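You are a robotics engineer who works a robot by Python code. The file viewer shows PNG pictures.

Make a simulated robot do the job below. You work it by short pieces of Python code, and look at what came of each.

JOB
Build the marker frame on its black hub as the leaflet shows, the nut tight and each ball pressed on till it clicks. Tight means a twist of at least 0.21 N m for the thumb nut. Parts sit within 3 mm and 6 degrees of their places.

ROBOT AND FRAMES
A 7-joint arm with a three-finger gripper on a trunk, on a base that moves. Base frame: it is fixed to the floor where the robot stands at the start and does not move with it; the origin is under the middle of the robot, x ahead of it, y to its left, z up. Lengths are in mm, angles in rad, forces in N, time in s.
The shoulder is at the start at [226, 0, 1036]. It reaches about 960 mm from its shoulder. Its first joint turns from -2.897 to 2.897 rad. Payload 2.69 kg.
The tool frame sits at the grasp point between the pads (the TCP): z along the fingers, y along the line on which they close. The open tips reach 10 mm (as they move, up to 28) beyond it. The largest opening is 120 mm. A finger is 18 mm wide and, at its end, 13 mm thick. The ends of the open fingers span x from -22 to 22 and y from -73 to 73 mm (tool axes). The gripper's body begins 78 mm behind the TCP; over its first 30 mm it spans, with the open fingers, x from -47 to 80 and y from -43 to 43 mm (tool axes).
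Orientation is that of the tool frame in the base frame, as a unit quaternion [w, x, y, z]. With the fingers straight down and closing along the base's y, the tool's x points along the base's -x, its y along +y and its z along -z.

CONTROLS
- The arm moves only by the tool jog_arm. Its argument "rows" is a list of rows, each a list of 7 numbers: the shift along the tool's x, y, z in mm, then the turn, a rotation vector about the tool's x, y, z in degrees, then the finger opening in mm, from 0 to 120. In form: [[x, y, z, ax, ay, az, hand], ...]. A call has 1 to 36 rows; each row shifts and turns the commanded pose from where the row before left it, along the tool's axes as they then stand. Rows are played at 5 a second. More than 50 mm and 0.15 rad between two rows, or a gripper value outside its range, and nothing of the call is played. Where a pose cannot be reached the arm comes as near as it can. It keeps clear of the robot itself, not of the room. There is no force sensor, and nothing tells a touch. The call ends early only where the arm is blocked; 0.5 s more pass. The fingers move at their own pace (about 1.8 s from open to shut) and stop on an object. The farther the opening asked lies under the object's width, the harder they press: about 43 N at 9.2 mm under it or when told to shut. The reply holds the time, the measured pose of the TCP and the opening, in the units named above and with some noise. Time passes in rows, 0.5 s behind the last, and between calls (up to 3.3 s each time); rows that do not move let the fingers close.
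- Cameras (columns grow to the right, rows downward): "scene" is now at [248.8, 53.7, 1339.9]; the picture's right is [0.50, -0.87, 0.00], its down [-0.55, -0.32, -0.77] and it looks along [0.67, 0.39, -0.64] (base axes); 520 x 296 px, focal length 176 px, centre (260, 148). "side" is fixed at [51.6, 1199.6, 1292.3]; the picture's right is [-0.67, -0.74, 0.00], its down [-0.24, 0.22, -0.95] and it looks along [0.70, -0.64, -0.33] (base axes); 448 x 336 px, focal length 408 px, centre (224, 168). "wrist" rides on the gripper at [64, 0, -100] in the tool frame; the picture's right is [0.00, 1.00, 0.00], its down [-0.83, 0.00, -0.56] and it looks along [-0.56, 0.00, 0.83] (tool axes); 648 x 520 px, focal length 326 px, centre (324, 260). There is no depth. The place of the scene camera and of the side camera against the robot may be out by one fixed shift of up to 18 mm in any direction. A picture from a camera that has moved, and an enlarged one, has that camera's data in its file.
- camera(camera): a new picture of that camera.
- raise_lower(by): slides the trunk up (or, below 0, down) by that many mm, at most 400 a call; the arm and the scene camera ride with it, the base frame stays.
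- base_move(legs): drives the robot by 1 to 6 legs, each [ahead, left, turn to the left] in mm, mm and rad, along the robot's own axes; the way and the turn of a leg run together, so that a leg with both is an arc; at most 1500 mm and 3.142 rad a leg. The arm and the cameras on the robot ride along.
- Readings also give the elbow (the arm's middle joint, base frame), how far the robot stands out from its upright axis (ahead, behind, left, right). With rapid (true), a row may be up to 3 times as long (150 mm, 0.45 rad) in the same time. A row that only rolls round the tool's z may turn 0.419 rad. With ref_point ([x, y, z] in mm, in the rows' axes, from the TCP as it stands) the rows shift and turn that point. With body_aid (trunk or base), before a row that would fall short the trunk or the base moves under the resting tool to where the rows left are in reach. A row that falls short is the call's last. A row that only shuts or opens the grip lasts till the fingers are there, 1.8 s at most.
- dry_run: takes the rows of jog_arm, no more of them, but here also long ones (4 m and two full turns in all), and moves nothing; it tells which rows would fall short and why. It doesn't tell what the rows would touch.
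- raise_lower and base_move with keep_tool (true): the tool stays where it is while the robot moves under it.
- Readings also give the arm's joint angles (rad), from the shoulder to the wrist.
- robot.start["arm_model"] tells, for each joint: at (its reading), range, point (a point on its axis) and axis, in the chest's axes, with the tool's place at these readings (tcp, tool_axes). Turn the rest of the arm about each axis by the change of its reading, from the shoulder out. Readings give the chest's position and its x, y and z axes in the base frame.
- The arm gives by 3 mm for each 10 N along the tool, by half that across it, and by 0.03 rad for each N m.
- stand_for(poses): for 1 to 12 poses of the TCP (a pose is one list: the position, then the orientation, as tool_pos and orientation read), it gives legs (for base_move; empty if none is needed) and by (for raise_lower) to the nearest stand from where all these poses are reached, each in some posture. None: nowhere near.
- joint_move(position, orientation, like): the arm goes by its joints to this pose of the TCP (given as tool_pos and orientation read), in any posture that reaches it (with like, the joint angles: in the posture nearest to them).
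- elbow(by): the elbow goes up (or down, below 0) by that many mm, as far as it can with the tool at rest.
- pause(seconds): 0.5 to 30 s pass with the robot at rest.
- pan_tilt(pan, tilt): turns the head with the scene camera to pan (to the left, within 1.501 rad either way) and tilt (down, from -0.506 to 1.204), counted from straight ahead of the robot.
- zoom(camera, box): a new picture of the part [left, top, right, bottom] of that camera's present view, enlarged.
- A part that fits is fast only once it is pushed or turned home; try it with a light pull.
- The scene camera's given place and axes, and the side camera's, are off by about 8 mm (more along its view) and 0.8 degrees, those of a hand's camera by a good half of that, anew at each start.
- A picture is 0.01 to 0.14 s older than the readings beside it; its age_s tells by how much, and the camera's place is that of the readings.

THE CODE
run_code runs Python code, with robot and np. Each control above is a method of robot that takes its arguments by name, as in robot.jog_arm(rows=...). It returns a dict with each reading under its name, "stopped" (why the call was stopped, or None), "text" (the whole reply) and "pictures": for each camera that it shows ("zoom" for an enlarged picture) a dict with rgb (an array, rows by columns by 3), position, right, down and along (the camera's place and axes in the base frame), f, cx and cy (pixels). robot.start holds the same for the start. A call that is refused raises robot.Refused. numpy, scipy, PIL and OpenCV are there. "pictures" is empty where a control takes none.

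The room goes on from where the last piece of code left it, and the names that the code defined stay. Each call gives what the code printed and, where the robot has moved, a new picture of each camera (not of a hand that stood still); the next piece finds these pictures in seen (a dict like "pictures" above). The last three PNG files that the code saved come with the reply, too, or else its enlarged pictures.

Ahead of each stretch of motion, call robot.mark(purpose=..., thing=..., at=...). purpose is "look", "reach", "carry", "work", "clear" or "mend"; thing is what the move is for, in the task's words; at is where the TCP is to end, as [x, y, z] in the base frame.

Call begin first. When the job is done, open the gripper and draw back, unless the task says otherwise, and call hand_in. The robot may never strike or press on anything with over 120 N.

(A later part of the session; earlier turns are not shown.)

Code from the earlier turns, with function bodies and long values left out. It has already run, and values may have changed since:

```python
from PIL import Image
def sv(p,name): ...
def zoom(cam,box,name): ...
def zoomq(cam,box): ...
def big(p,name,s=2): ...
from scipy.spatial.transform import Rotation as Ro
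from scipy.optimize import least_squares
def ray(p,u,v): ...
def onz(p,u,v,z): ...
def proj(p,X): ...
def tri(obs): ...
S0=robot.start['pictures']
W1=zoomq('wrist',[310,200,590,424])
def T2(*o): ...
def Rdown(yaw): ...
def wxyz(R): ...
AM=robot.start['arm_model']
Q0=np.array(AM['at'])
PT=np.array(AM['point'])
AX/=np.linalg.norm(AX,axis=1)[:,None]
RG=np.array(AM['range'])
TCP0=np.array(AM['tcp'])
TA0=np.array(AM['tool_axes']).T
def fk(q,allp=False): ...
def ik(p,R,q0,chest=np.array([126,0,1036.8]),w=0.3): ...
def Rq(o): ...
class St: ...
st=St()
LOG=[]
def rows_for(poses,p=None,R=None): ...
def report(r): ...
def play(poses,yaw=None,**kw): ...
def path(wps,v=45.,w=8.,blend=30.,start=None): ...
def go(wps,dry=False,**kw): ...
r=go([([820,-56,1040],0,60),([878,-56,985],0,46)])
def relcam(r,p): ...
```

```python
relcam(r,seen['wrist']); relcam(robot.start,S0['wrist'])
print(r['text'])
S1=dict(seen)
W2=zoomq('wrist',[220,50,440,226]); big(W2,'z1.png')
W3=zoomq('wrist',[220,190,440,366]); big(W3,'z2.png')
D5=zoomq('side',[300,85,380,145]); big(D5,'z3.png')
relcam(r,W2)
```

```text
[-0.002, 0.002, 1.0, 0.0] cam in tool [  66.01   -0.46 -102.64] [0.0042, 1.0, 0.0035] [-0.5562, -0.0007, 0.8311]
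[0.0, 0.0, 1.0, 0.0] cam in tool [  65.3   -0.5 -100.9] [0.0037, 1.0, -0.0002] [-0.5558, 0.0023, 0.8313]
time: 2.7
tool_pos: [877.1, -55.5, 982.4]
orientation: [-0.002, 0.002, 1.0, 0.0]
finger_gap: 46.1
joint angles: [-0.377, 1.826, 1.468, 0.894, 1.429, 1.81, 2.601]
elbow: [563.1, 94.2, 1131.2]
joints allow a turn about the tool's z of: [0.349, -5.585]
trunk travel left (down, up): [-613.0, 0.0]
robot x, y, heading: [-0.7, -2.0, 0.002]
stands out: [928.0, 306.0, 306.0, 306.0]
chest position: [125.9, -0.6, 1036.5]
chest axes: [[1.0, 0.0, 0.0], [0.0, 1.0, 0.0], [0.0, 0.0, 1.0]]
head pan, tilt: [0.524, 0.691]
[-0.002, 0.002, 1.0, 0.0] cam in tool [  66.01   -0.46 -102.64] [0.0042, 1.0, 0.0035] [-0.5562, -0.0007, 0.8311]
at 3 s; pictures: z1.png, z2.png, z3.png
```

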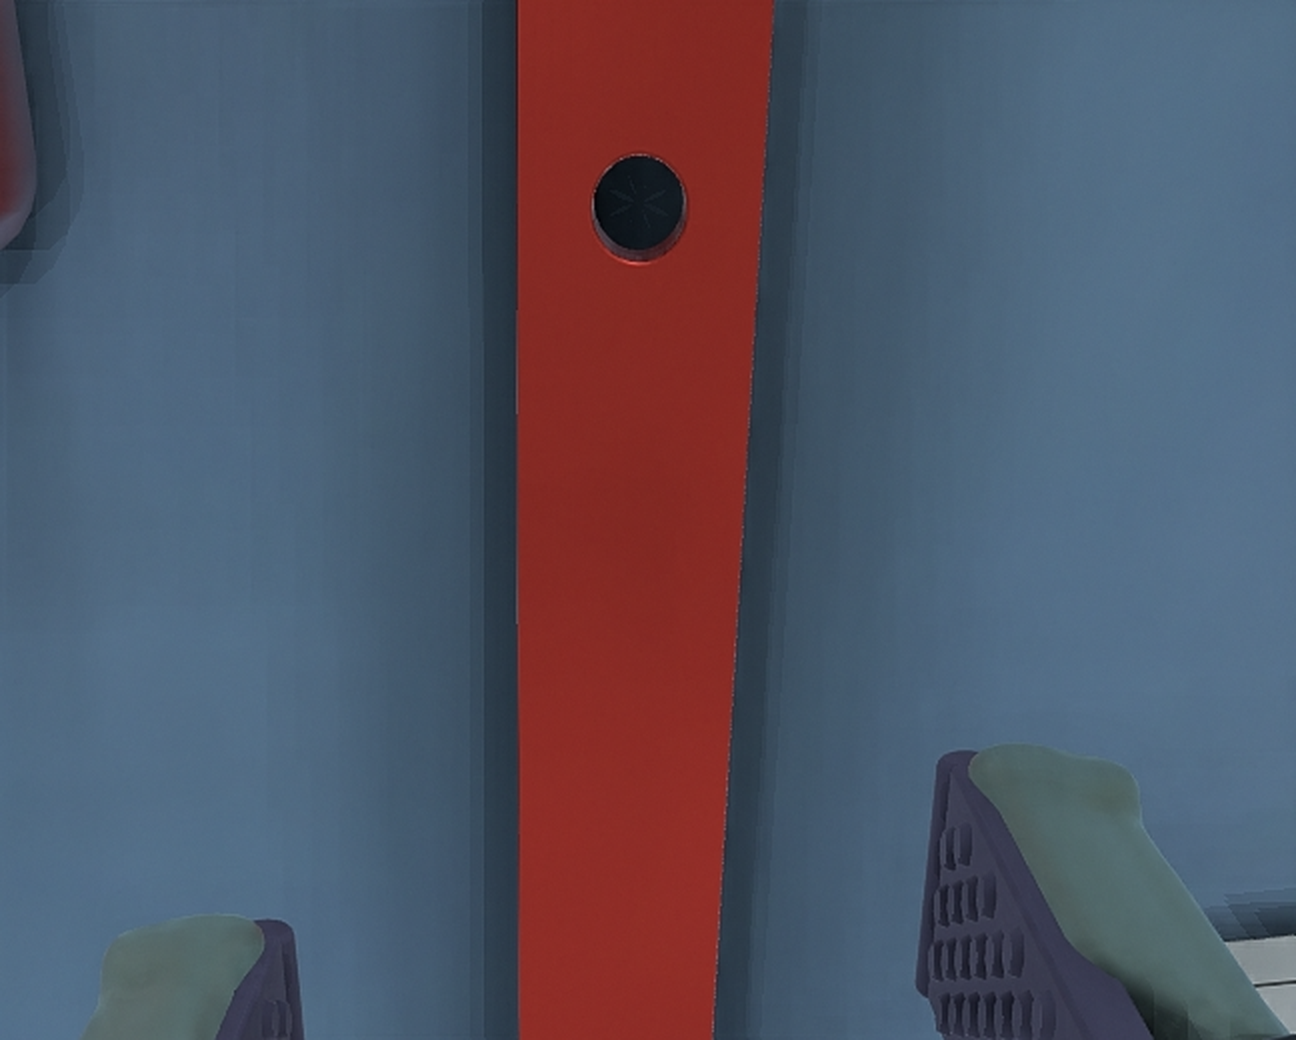

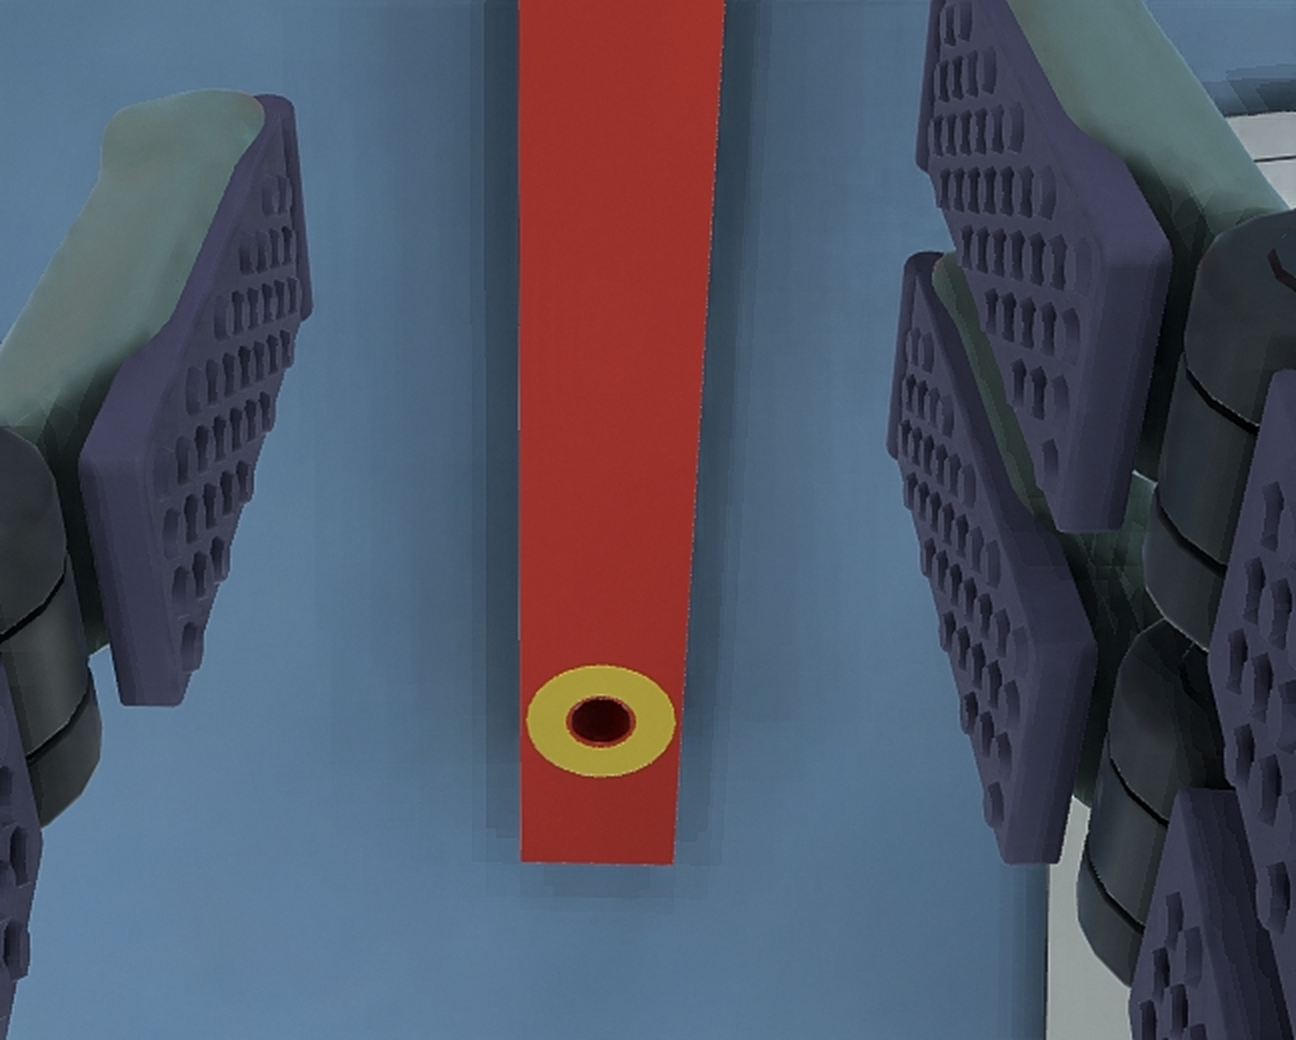

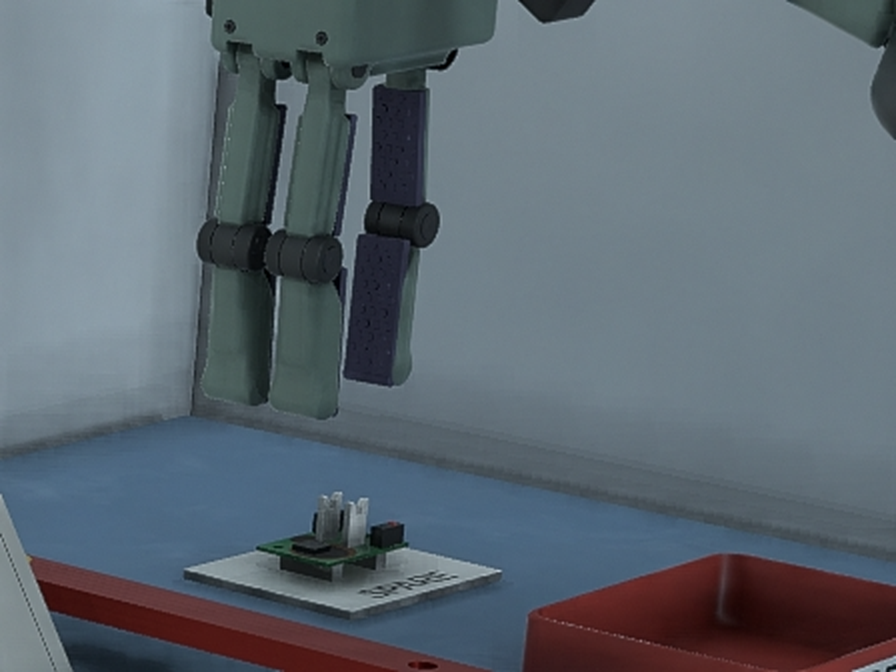

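```python
print('mid',T2((W1,138,617),(W2,640,209)))
print('yel',T2((W1,113,935),(W3,601,720.5)))
print('farL',T2((W1,80,977),(W3,521,861)))
print('farR',T2((W1,139,978),(W3,673,864)))
for z in (894,):
  for n,(p,u,v) in dict(L0=(W2,517,0),R0=(W2,774,0),L1=(W2,518,209),R1=(W2,763,209),mid=(W2,640,209),hl=(W2,592,209),hr=(W2,688,209),L2=(W3,519,0),R2=(W3,724,0),yel=(W3,601,720.5),fl=(W3,521,861),fr=(W3,673,864)).items(): print(n,onz(p,u/2,v/2,z))
print(W2['position'],st.R.inv().apply(W2['position']-st.p),st.R.inv().apply(W2['right']).round(4).tolist(),st.R.inv().apply(W2['along']).round(4).tolist())
def toolcam(p,pos=(64,0,-100)):
    q=dict(p); a=np.array([-0.5558,0,0.8313]); q.update(position=np.array(pos,float),right=np.array([0,1.,0]),along=a,down=np.cross(a,[0,1.,0])); return q
def ony(p,u,v,y):
    o,d=ray(p,u,v); return o+d*(y-o[1])/d[1]
t3=toolcam(W3); t2=toolcam(W2); print(t3['down'])
print('left tip',ony(t3,294/2,104/2,-23),ony(t3,313/2,312/2,-23))
print('right tips',ony(t2,937/2,758/2,23),ony(t3,917/2,160/2,23),ony(t3,905/2,260/2,23),ony(t3,887/2,450/2,23))
print('pad base L',ony(t3,148/2,455/2,-23),ony(t3,180/2,704/2,-23))
print('pad base R',ony(t3,1100/2,262/2,23),ony(t3,1060/2,528/2,23),ony(t3,1035/2,650/2,23),ony(t3,1003/2,862/2,23))
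```

```text
mid (array([831.39, -53.47, 874.61]), [0.32, 0.32])
yel (array([1002.57,  -57.9 ,  877.62]), [0.2, 0.2])
farL (array([1032.47,  -70.36,  876.7 ]), [0.16, 0.16])
farR (array([1033.11,  -46.87,  876.66]), [0.23, 0.23])
L0 [814.1  -64.38 894.  ]
R0 [814.1  -42.89 894.  ]
L1 [829.59 -64.72 894.  ]
R1 [829.57 -43.14 894.  ]
mid [829.58 -53.97 894.  ]
hl [829.58 -58.2  894.  ]
hr [829.58 -49.74 894.  ]
L2 [886.54 -66.15 894.  ]
R2 [886.51 -44.74 894.  ]
yel [987.54 -57.91 894.  ]
fl [1014.2   -69.29  894.  ]
fr [1014.72  -47.82  894.  ]
[ 811.5  -55.7 1085.3] [  66.5    0.3 -100.3] [0.0002, 1.0, 0.0035] [-0.5529, -0.0029, 0.8333]
[-0.83  0.   -0.56]
left tip [  5.45 -23.    27.84] [-11.54 -23.    27.07]
right tips [16.55 23.   32.28] [-0.8  23.   31.45] [-10.    23.    32.48] [-28.09  23.    32.32]
pad base L [  9.4  -23.   -21.99] [ -5.64 -23.   -23.58]
pad base R [ 19.53  23.   -20.58] [  4.18  23.   -21.08] [ -4.88  23.   -20.1 ] [-20.91  23.   -20.49]
at 3 s; pictures: none, as the robot has not moved
```

```python
def hdist(p,u,v,xy):
    o,d=ray(p,u,v); t=((np.array(xy)-o[:2])@d[:2])/(d[:2]@d[:2]); return o+t*d
print('tip near', hdist(D5,308/2,417/2,(864.5,-56+30)), 'tip far',hdist(D5,238/2,402/2,(890.5,-56+30)),'thumb',hdist(D5,368/2,382/2,(877.5,-56-23)))
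print('bar mid hole',hdist(D5,423/2,666/2,(830,-54)))
W4=zoomq('wrist',[60,190,210,310]); big(W4,'z1.png')
Image.fromarray(S0['wrist']['rgb']).crop((200,340,300,420)).resize((1200,960),Image.BICUBIC).save('z2.png')
C3=zoomq('scene',[350,95,440,190]); big(C3,'z3.png')
```

```text
tip near [858.36 -30.03 974.87] tip far [884.77 -29.88 975.44] thumb [871.45 -82.87 976.42]
bar mid hole [825.35 -56.86 894.77]
at 3 s; pictures: z1.png, z2.png, z3.png
```

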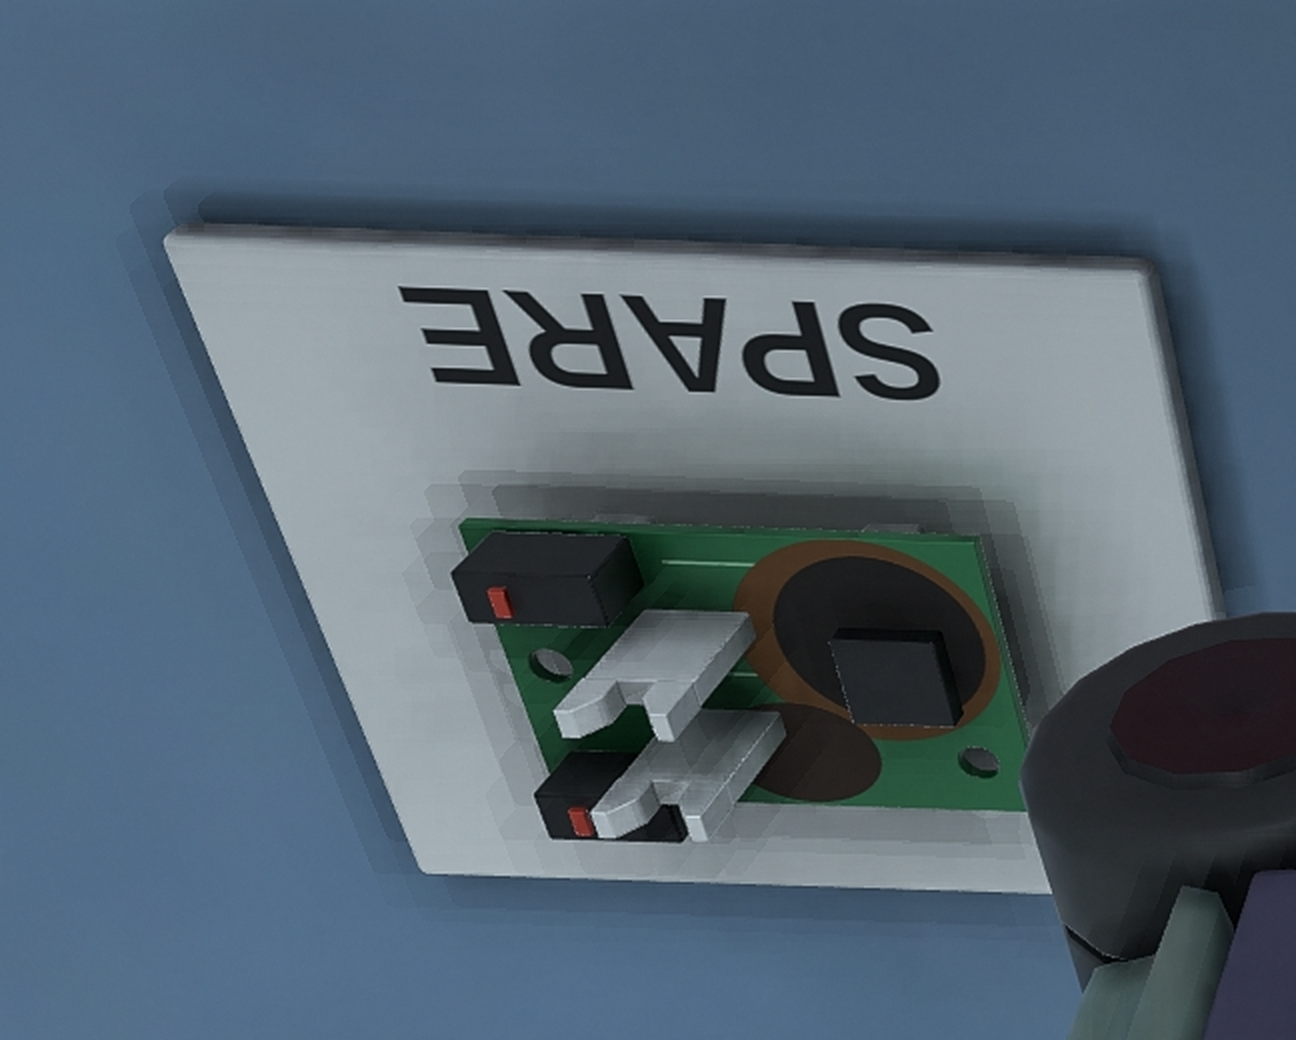

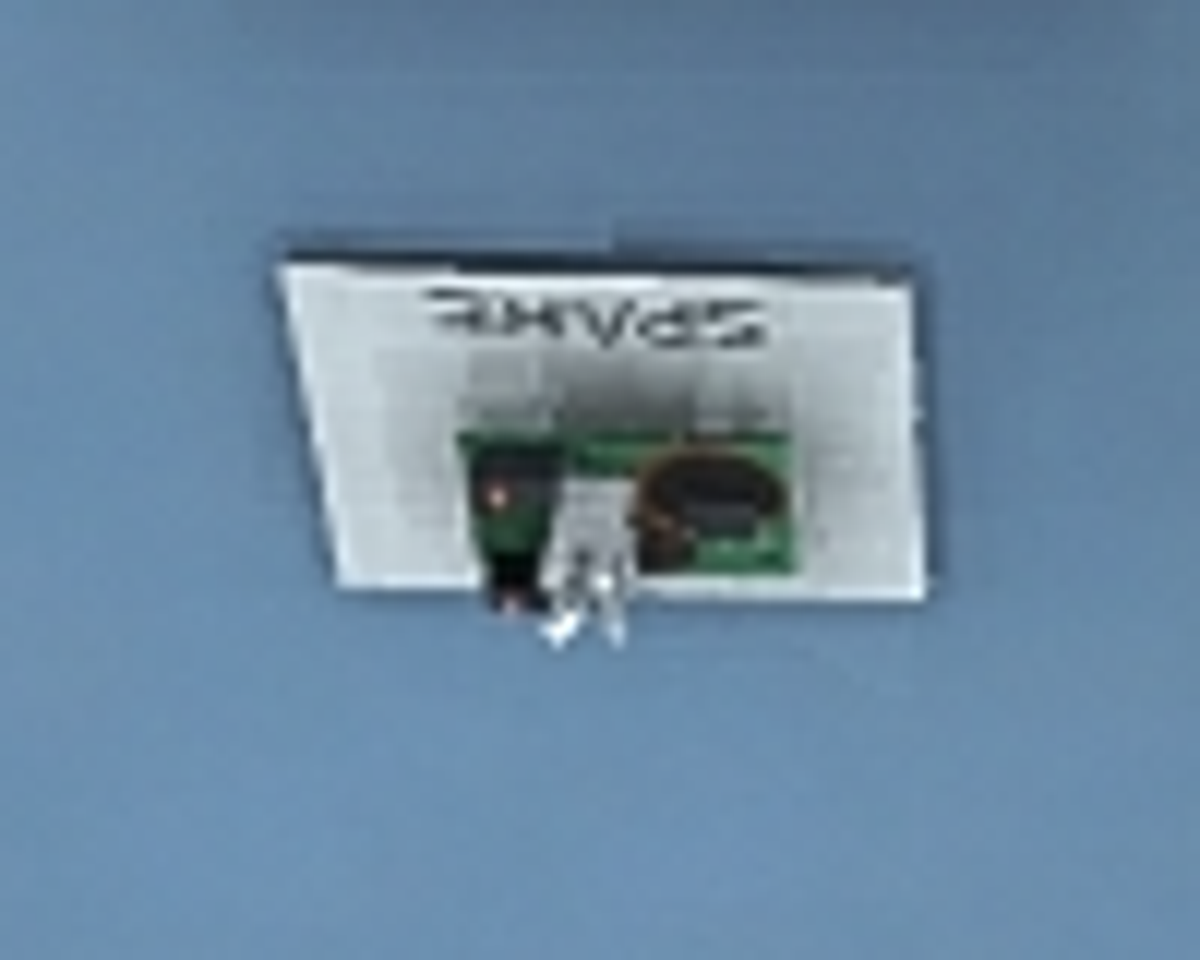

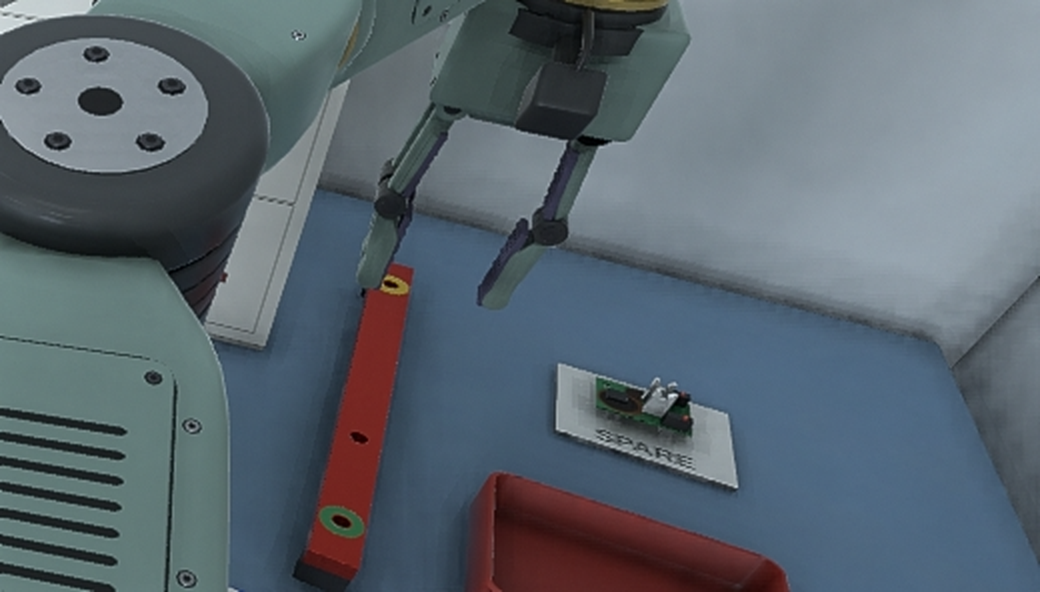

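```python
robot.mark(purpose='reach',thing='red bar',at=[888,-55.5,897.5])
r=go([([888,-55.5,940],-1.4,36),([888,-55.5,897.5],-1.4,34)],v=25,blend=20)
def wz(box,name=None,cam='wrist',s=2):
    p=zoomq(cam,box)
    if name: big(p,name,s)
    return p
D6=wz([305,115,375,167],'z1.png','side')
W5=wz([220,0,440,176],'z2.png')
W6=wz([220,160,440,336],'z3.png')
def camrel(p): print('cam vs cmd',st.R.inv().apply(p['position']-st.p),st.R.inv().apply(p['right']).round(4).tolist(),st.R.inv().apply(p['along']).round(4).tolist())
camrel(W5);relcam(r,W5)
```

```text
t 4.2 stop None tcp [888.2, -56.4, 897.5] err [ 0.2 -0.9  0. ] rot err [ 0.    0.23 -0.09] gap 34.8 q [-0.394, 1.709, 1.525, 0.948, 1.484, 1.691, 2.604] elbow [566.8, 104.9, 1087.8]
cam vs cmd [ 65.    -0.89 -98.8 ] [0.0039, 1.0, 0.0006] [-0.5535, 0.0016, 0.8328]
[-0.002, 0.013, 1.0, 0.0] cam in tool [ 65.61  -0.1  -98.54] [0.0055, 1.0, 0.0006] [-0.5568, 0.0025, 0.8306]
at 4 s; pictures: scene, wrist, side, z1.png, z2.png, z3.png
```

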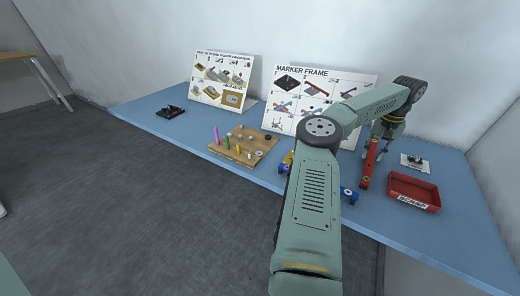

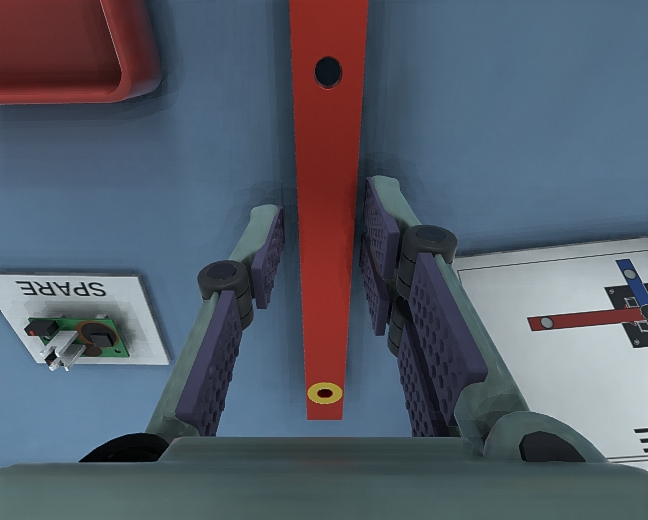

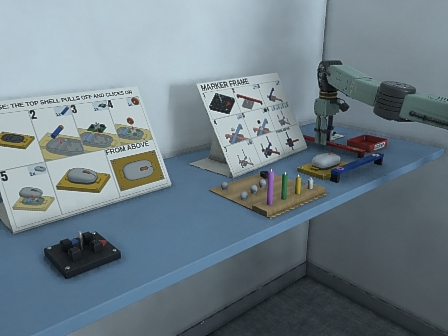

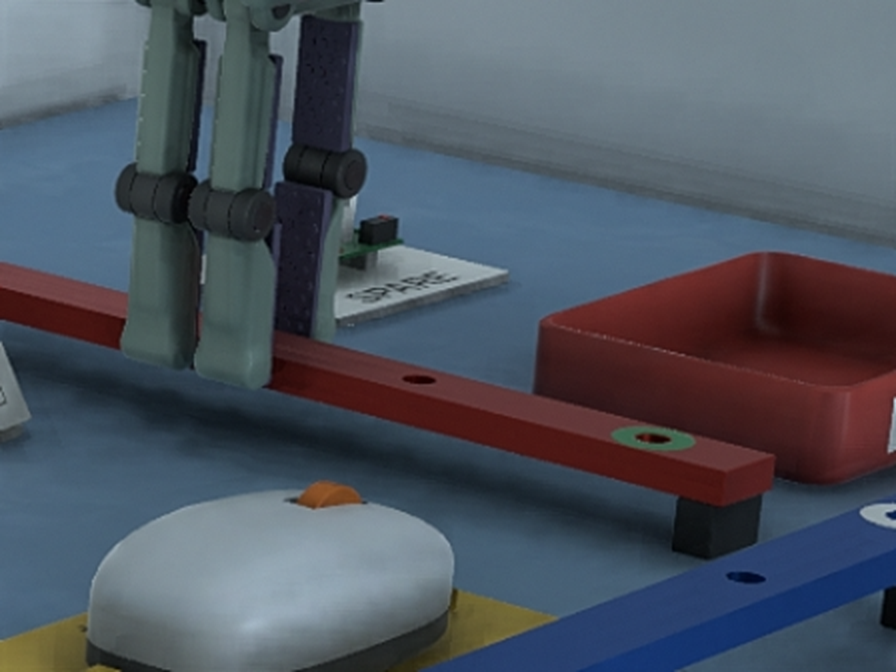

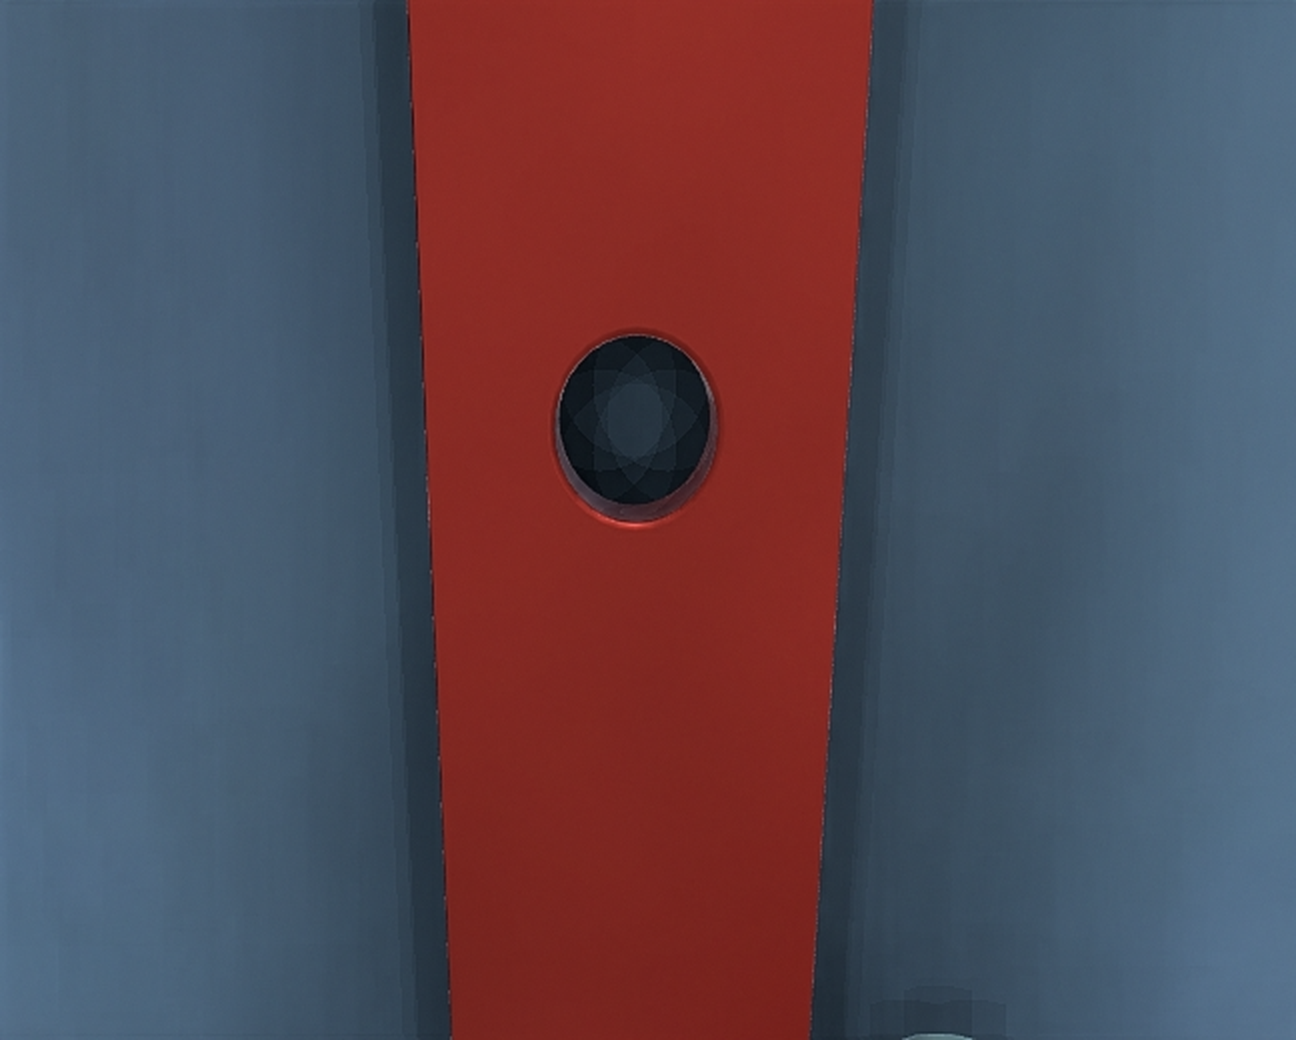

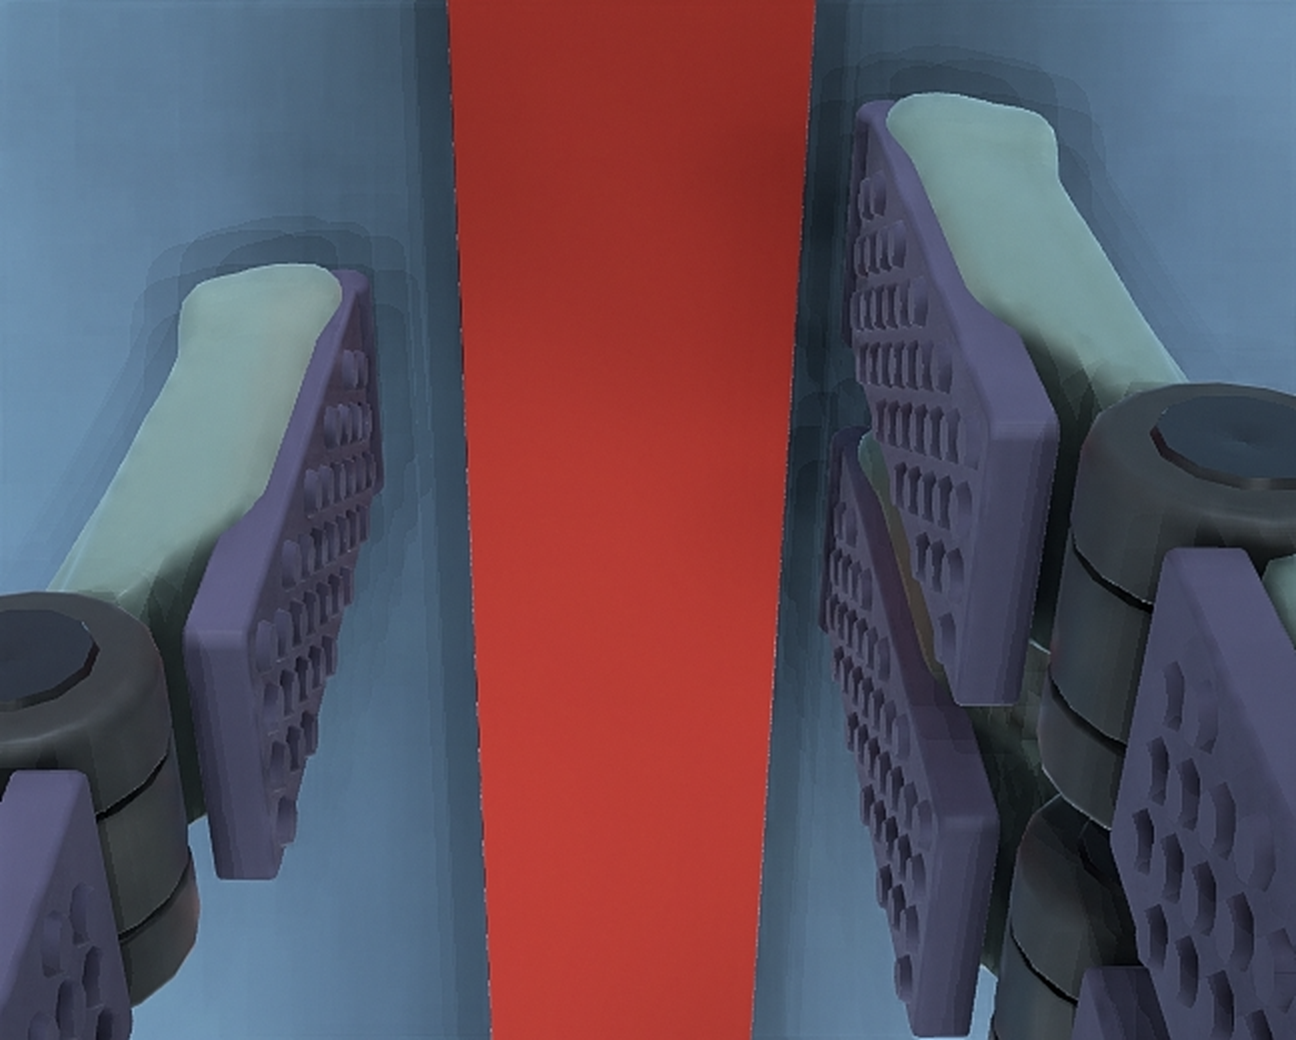

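```python
print('mid',T2((W2,640,209),(W5,636,428)), T2((W1,138,617),(W5,636,428)))
print('yel',tri([(W3,601/2,720.5/2),(seen['wrist'],324.5,393.3)]))
for n,(p,u,v) in dict(L0=(W5,409,0),R0=(W5,873,0),L1=(W6,493,1039),R1=(W6,752,1039),hl=(W5,556,428),hr=(W5,717,428),c=(W5,636,428)).items(): print(n,onz(p,u/2,v/2,877))
# side: points on the bar's near face and the finger's outer face
def onplane_y(p,u,v,y): return ony(p,u/2,v/2,y)
o=onplane_y(D6,419,380,-57); print('hole',o)
print('top edge',onplane_y(D6,275,358,-58+12),'bottom edge',onplane_y(D6,275,391,-58+12),'finger outer',onplane_y(D6,250,387,-59.5+17+9),onplane_y(D6,175,369,-59.8+17+9))
print('foot',onplane_y(D6,708,557,-54+11),onplane_y(D6,722,473,-54+12),onplane_y(D6,722,506,-54+12))
```

```text
mid (array([830.1 , -53.9 , 888.47]), [0.02, 0.02]) (array([830.97, -53.47, 875.01]), [0.29, 0.29])
yel (array([1010.67,  -58.3 ,  868.86]), [0.11, 0.11])
L0 [812.51 -64.58 877.  ]
R0 [812.97 -41.99 877.  ]
L1 [949.52 -68.02 877.  ]
R1 [949.97 -45.19 877.  ]
hl [830.77 -58.09 877.  ]
hr [830.95 -49.41 877.  ]
c [830.86 -53.78 877.  ]
hole [825.59 -57.   894.8 ]
top edge [865.86 -46.   895.03] bottom edge [864.94 -46.   885.45] finger outer [865.1  -33.5  888.97] [890.84 -33.8  888.91]
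foot [724.62 -43.   869.25] [722.82 -42.   893.31] [721.74 -42.   884.38]
at 4 s; pictures: none, as the robot has not moved
```

```python
def hold(g,n=1): return [(st.p.copy(),st.R,g)]*n
P=np.array([888,-54.0,895.5])
r=play([(P,Rdown(-1.4),30),(P,Rdown(-1.4),13),(P,Rdown(-1.4),13)])
D6=wz([305,115,375,167],'z1.png','side')
W7=wz([220,0,440,176],'z2.png')
W8=wz([220,160,440,336],'z3.png')
camrel(W7)
```

```text
t 5.3 stop None tcp [889.0, -54.1, 894.8] err [ 1.  -0.1 -0.7] rot err [ 0.    0.23 -0.09] gap 24.1 q [-0.396, 1.707, 1.525, 0.948, 1.485, 1.689, 2.606] elbow [566.8, 103.4, 1084.7]
cam vs cmd [  64.81   -0.58 -100.6 ] [0.0036, 1.0, 0.0009] [-0.5538, 0.0012, 0.8326]
at 5 s; pictures: scene, wrist, side, z1.png, z2.png, z3.png
```

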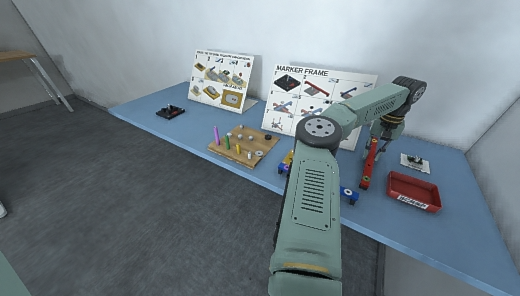

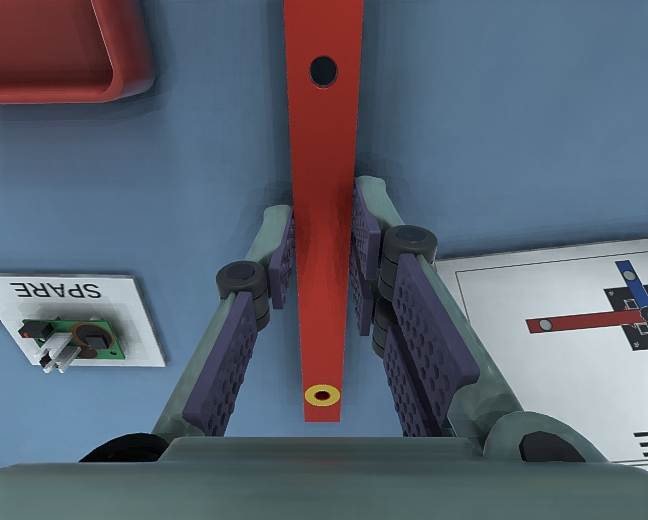

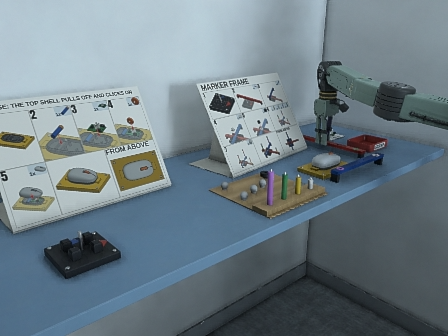

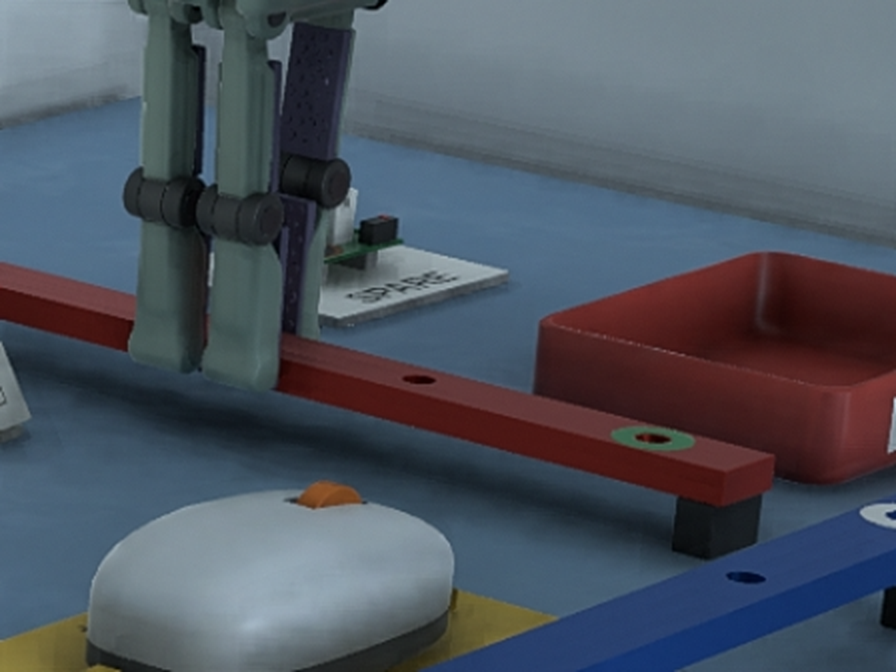

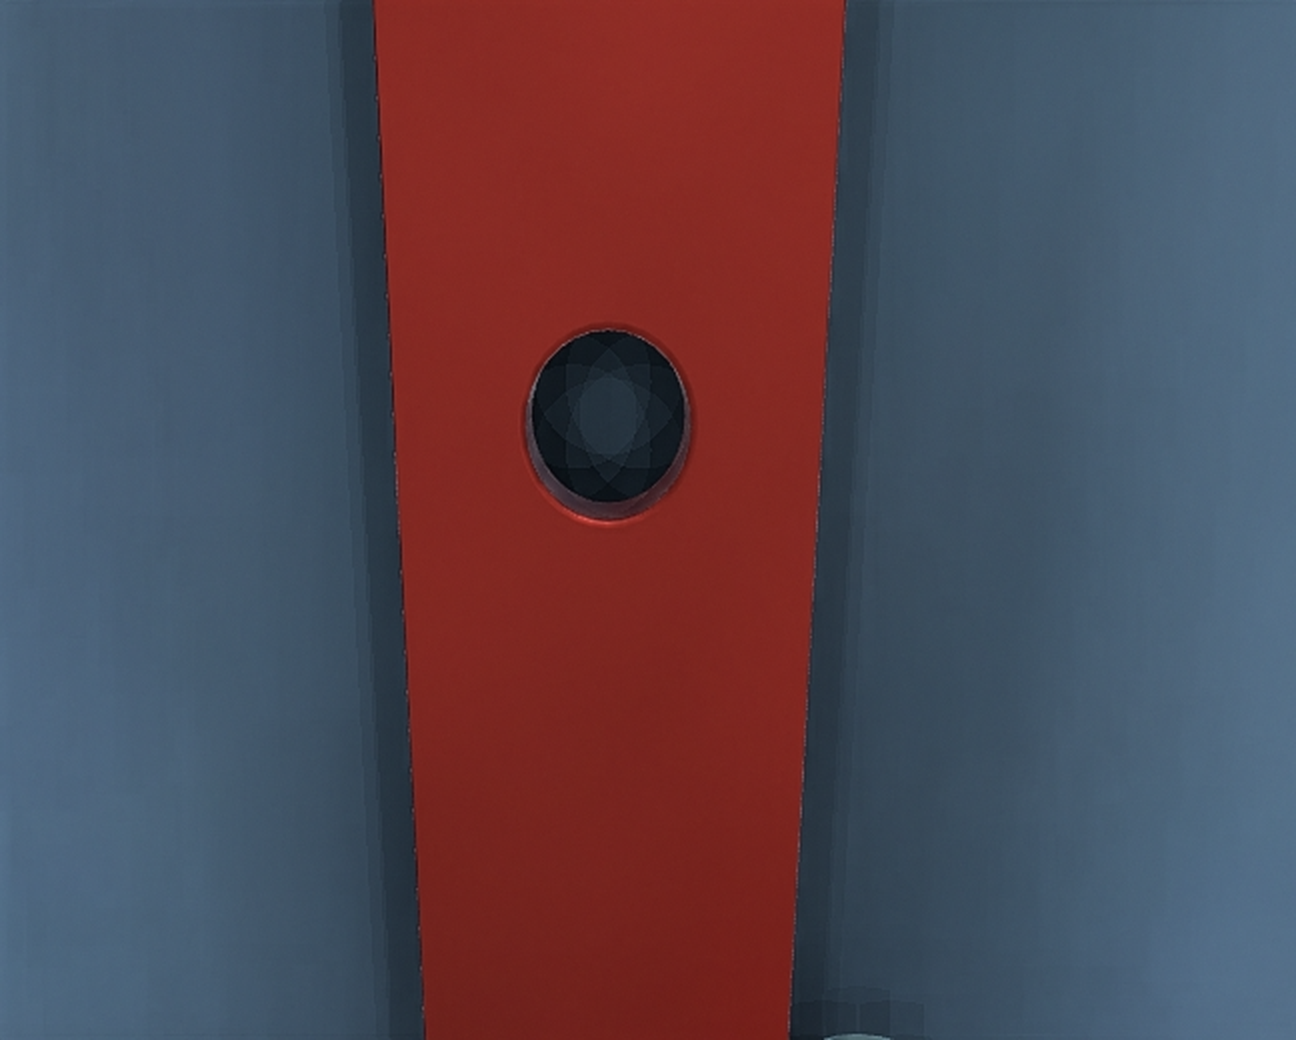

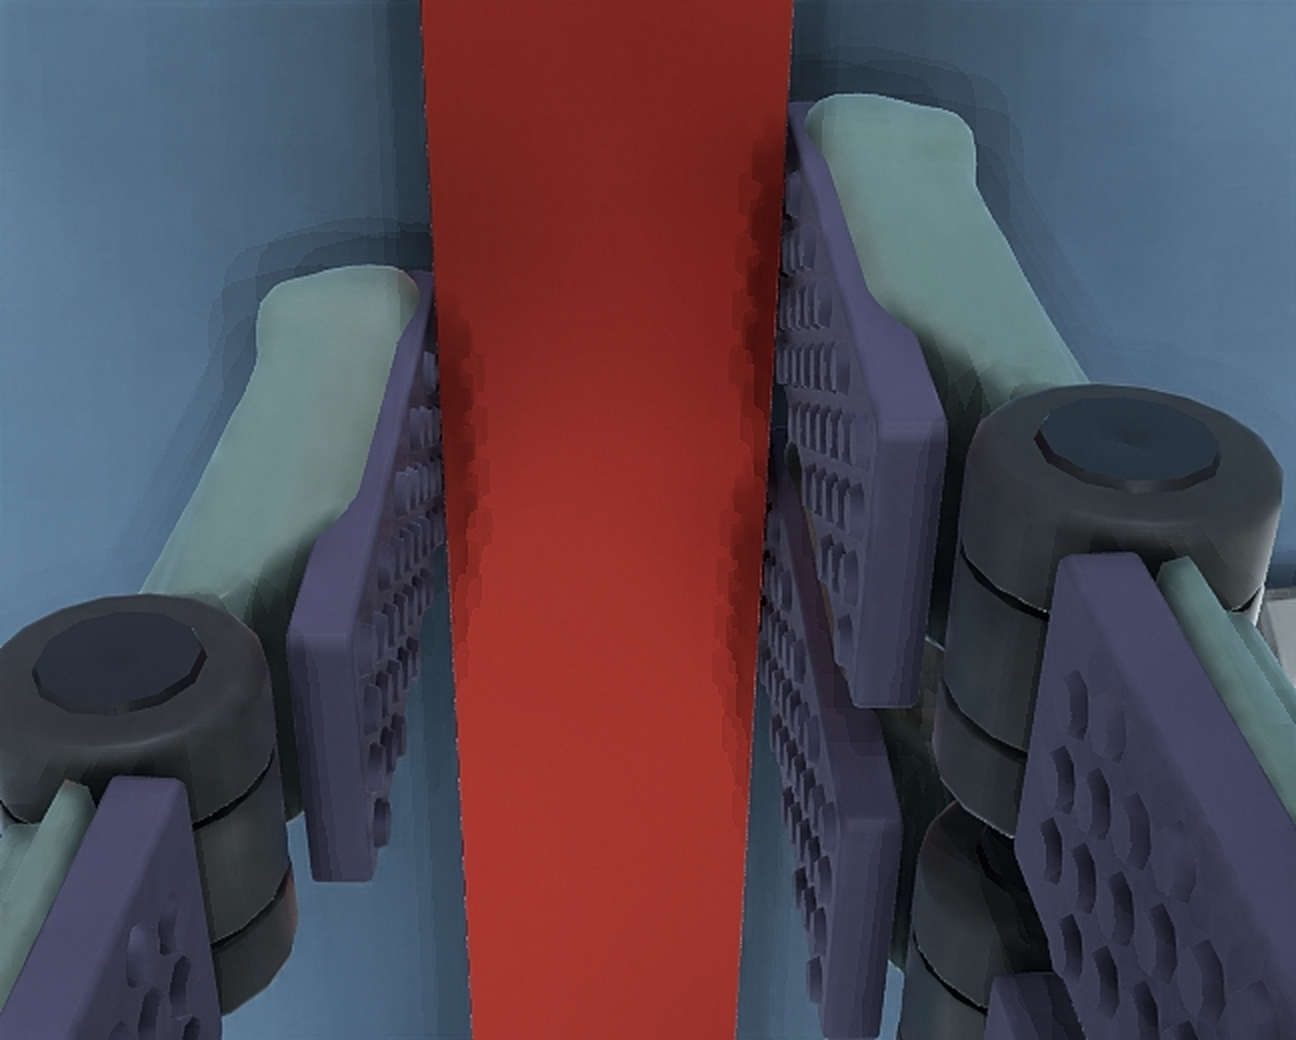

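```python
wp=[([888,-54,965],-1.4,13),([740,-40,1025],25,13),([560,60,1055],165,13)]
P=go(wp,dry=True,v=40,w=8.2)
if len(P)<=36:
    robot.mark(purpose='carry',thing='red bar',at=[560,60,1055])
    r=go(wp,v=40,w=8.2)
    W9=wz([220,0,440,176],'z2.png'); camrel(W9)
```

```text
25 every row is in reach
t 10.8 stop None tcp [560.4, 59.6, 1054.3] err [ 0.4 -0.4 -0.7] rot err [ 0.24  0.08 -0.06] gap 24.1 q [-1.375, 1.983, 1.047, 2.086, 0.946, 1.778, -0.625] elbow [320.1, 310.3, 1198.4]
cam vs cmd [ 63.75  -0.1  -98.7 ] [0.004, 0.9999, 0.004] [-0.5592, -0.001, 0.829]
at 11 s; pictures: scene, wrist, side, z2.png
```

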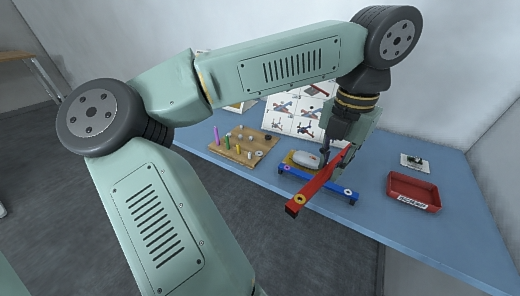

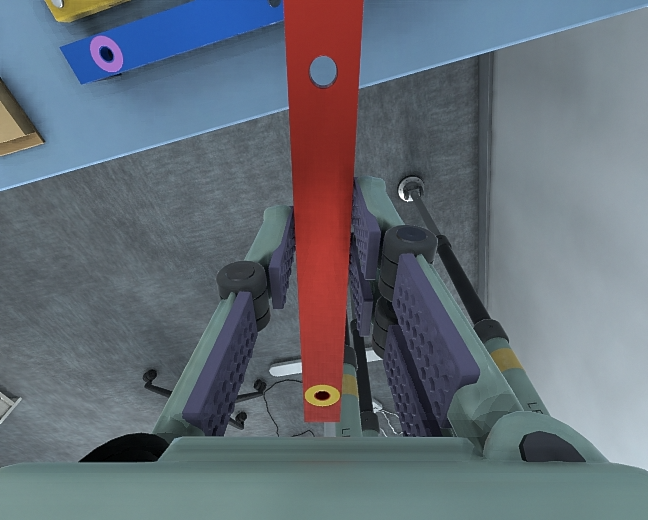

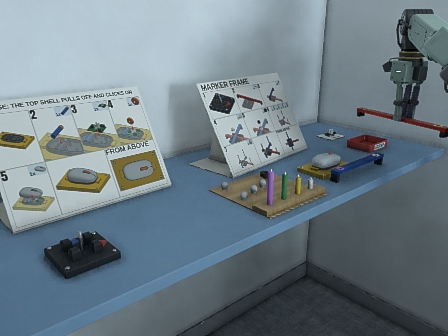

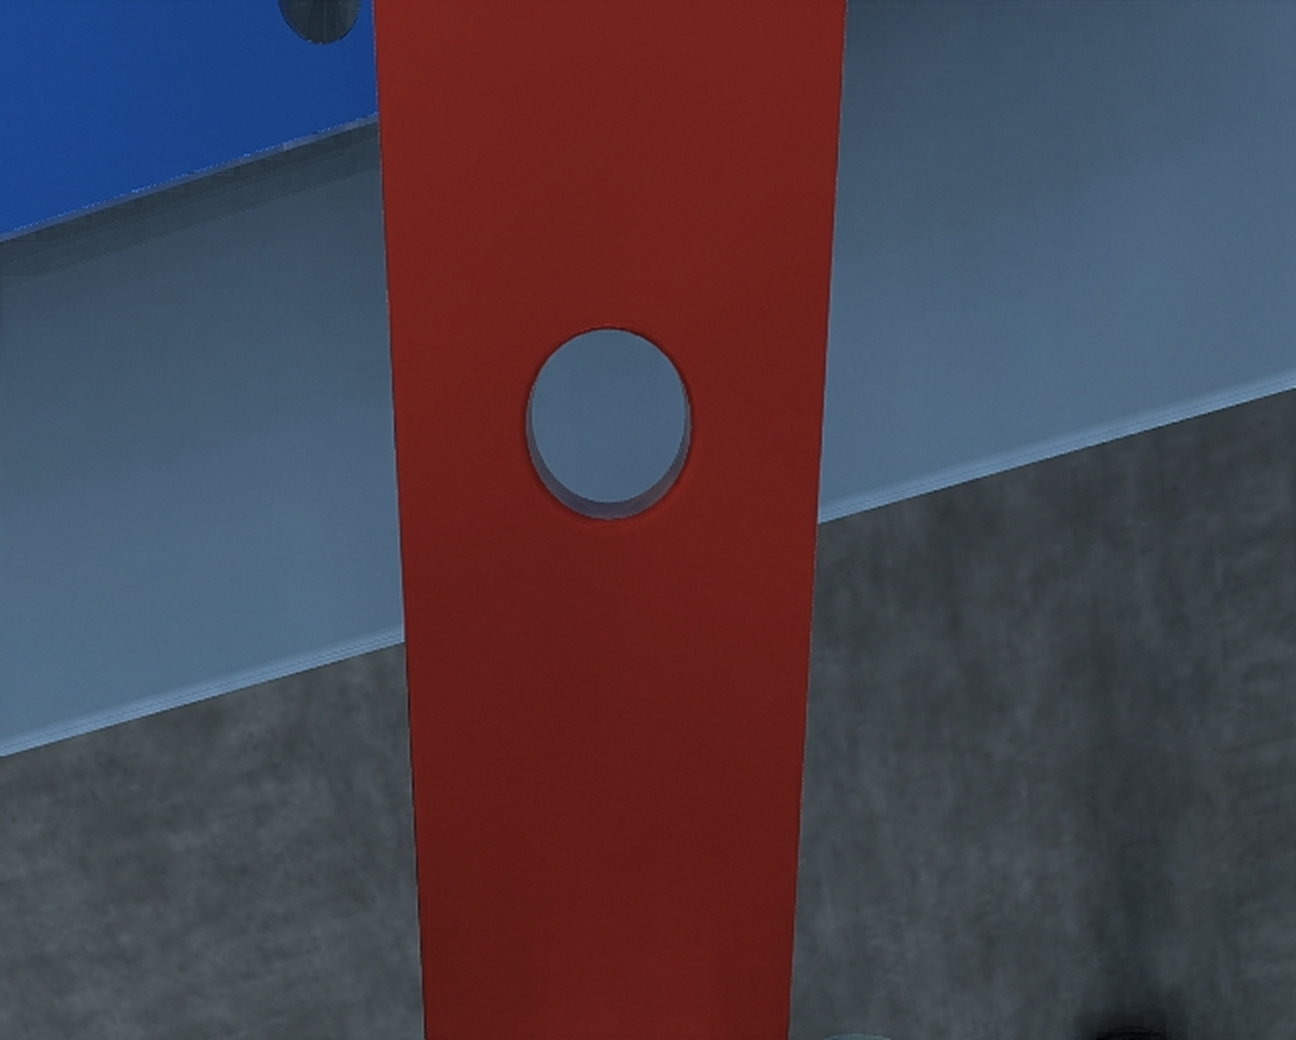

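```python
S2=dict(seen); w=seen['wrist']
for n,(u,v) in dict(foot=(412,190),b1=(150,378),b2=(258,385),b3=(236,420),white=(15,400),bar=(275,370),bar2=(380,355),wall=(485,60),wall2=(485,300),cable=(265,400)).items(): print(n,onz(w,u,v,0))
wz([0,300,270,460],'z1.png'); wz([250,160,560,440],'z2.png'); wz([0,100,260,296],'z3.png','scene')
for u,v in [(0,210),(100,296),(0,150),(80,100)]: print(onz(seen['scene'],u,v,0))
```

```text
foot [  91.41 -150.5    -0.  ]
b1 [-660.12 1404.2     0.  ]
b2 [-873.18  835.15    0.  ]
b3 [-1179.17  1103.72     0.  ]
white [-645.05 2311.63    0.  ]
bar [-770.14  695.      0.  ]
bar2 [-791.9   113.95    0.  ]
wall [ 450.47 -407.96    0.  ]
wall2 [-534.37 -418.83    0.  ]
cable [-1021.25   847.79     0.  ]
[-141.61 2339.7     0.  ]
[-12.25 996.48   0.  ]
[  89.45 3490.94    0.  ]
[1208.25 4297.34    0.  ]
at 11 s; pictures: z1.png, z2.png, z3.png
```

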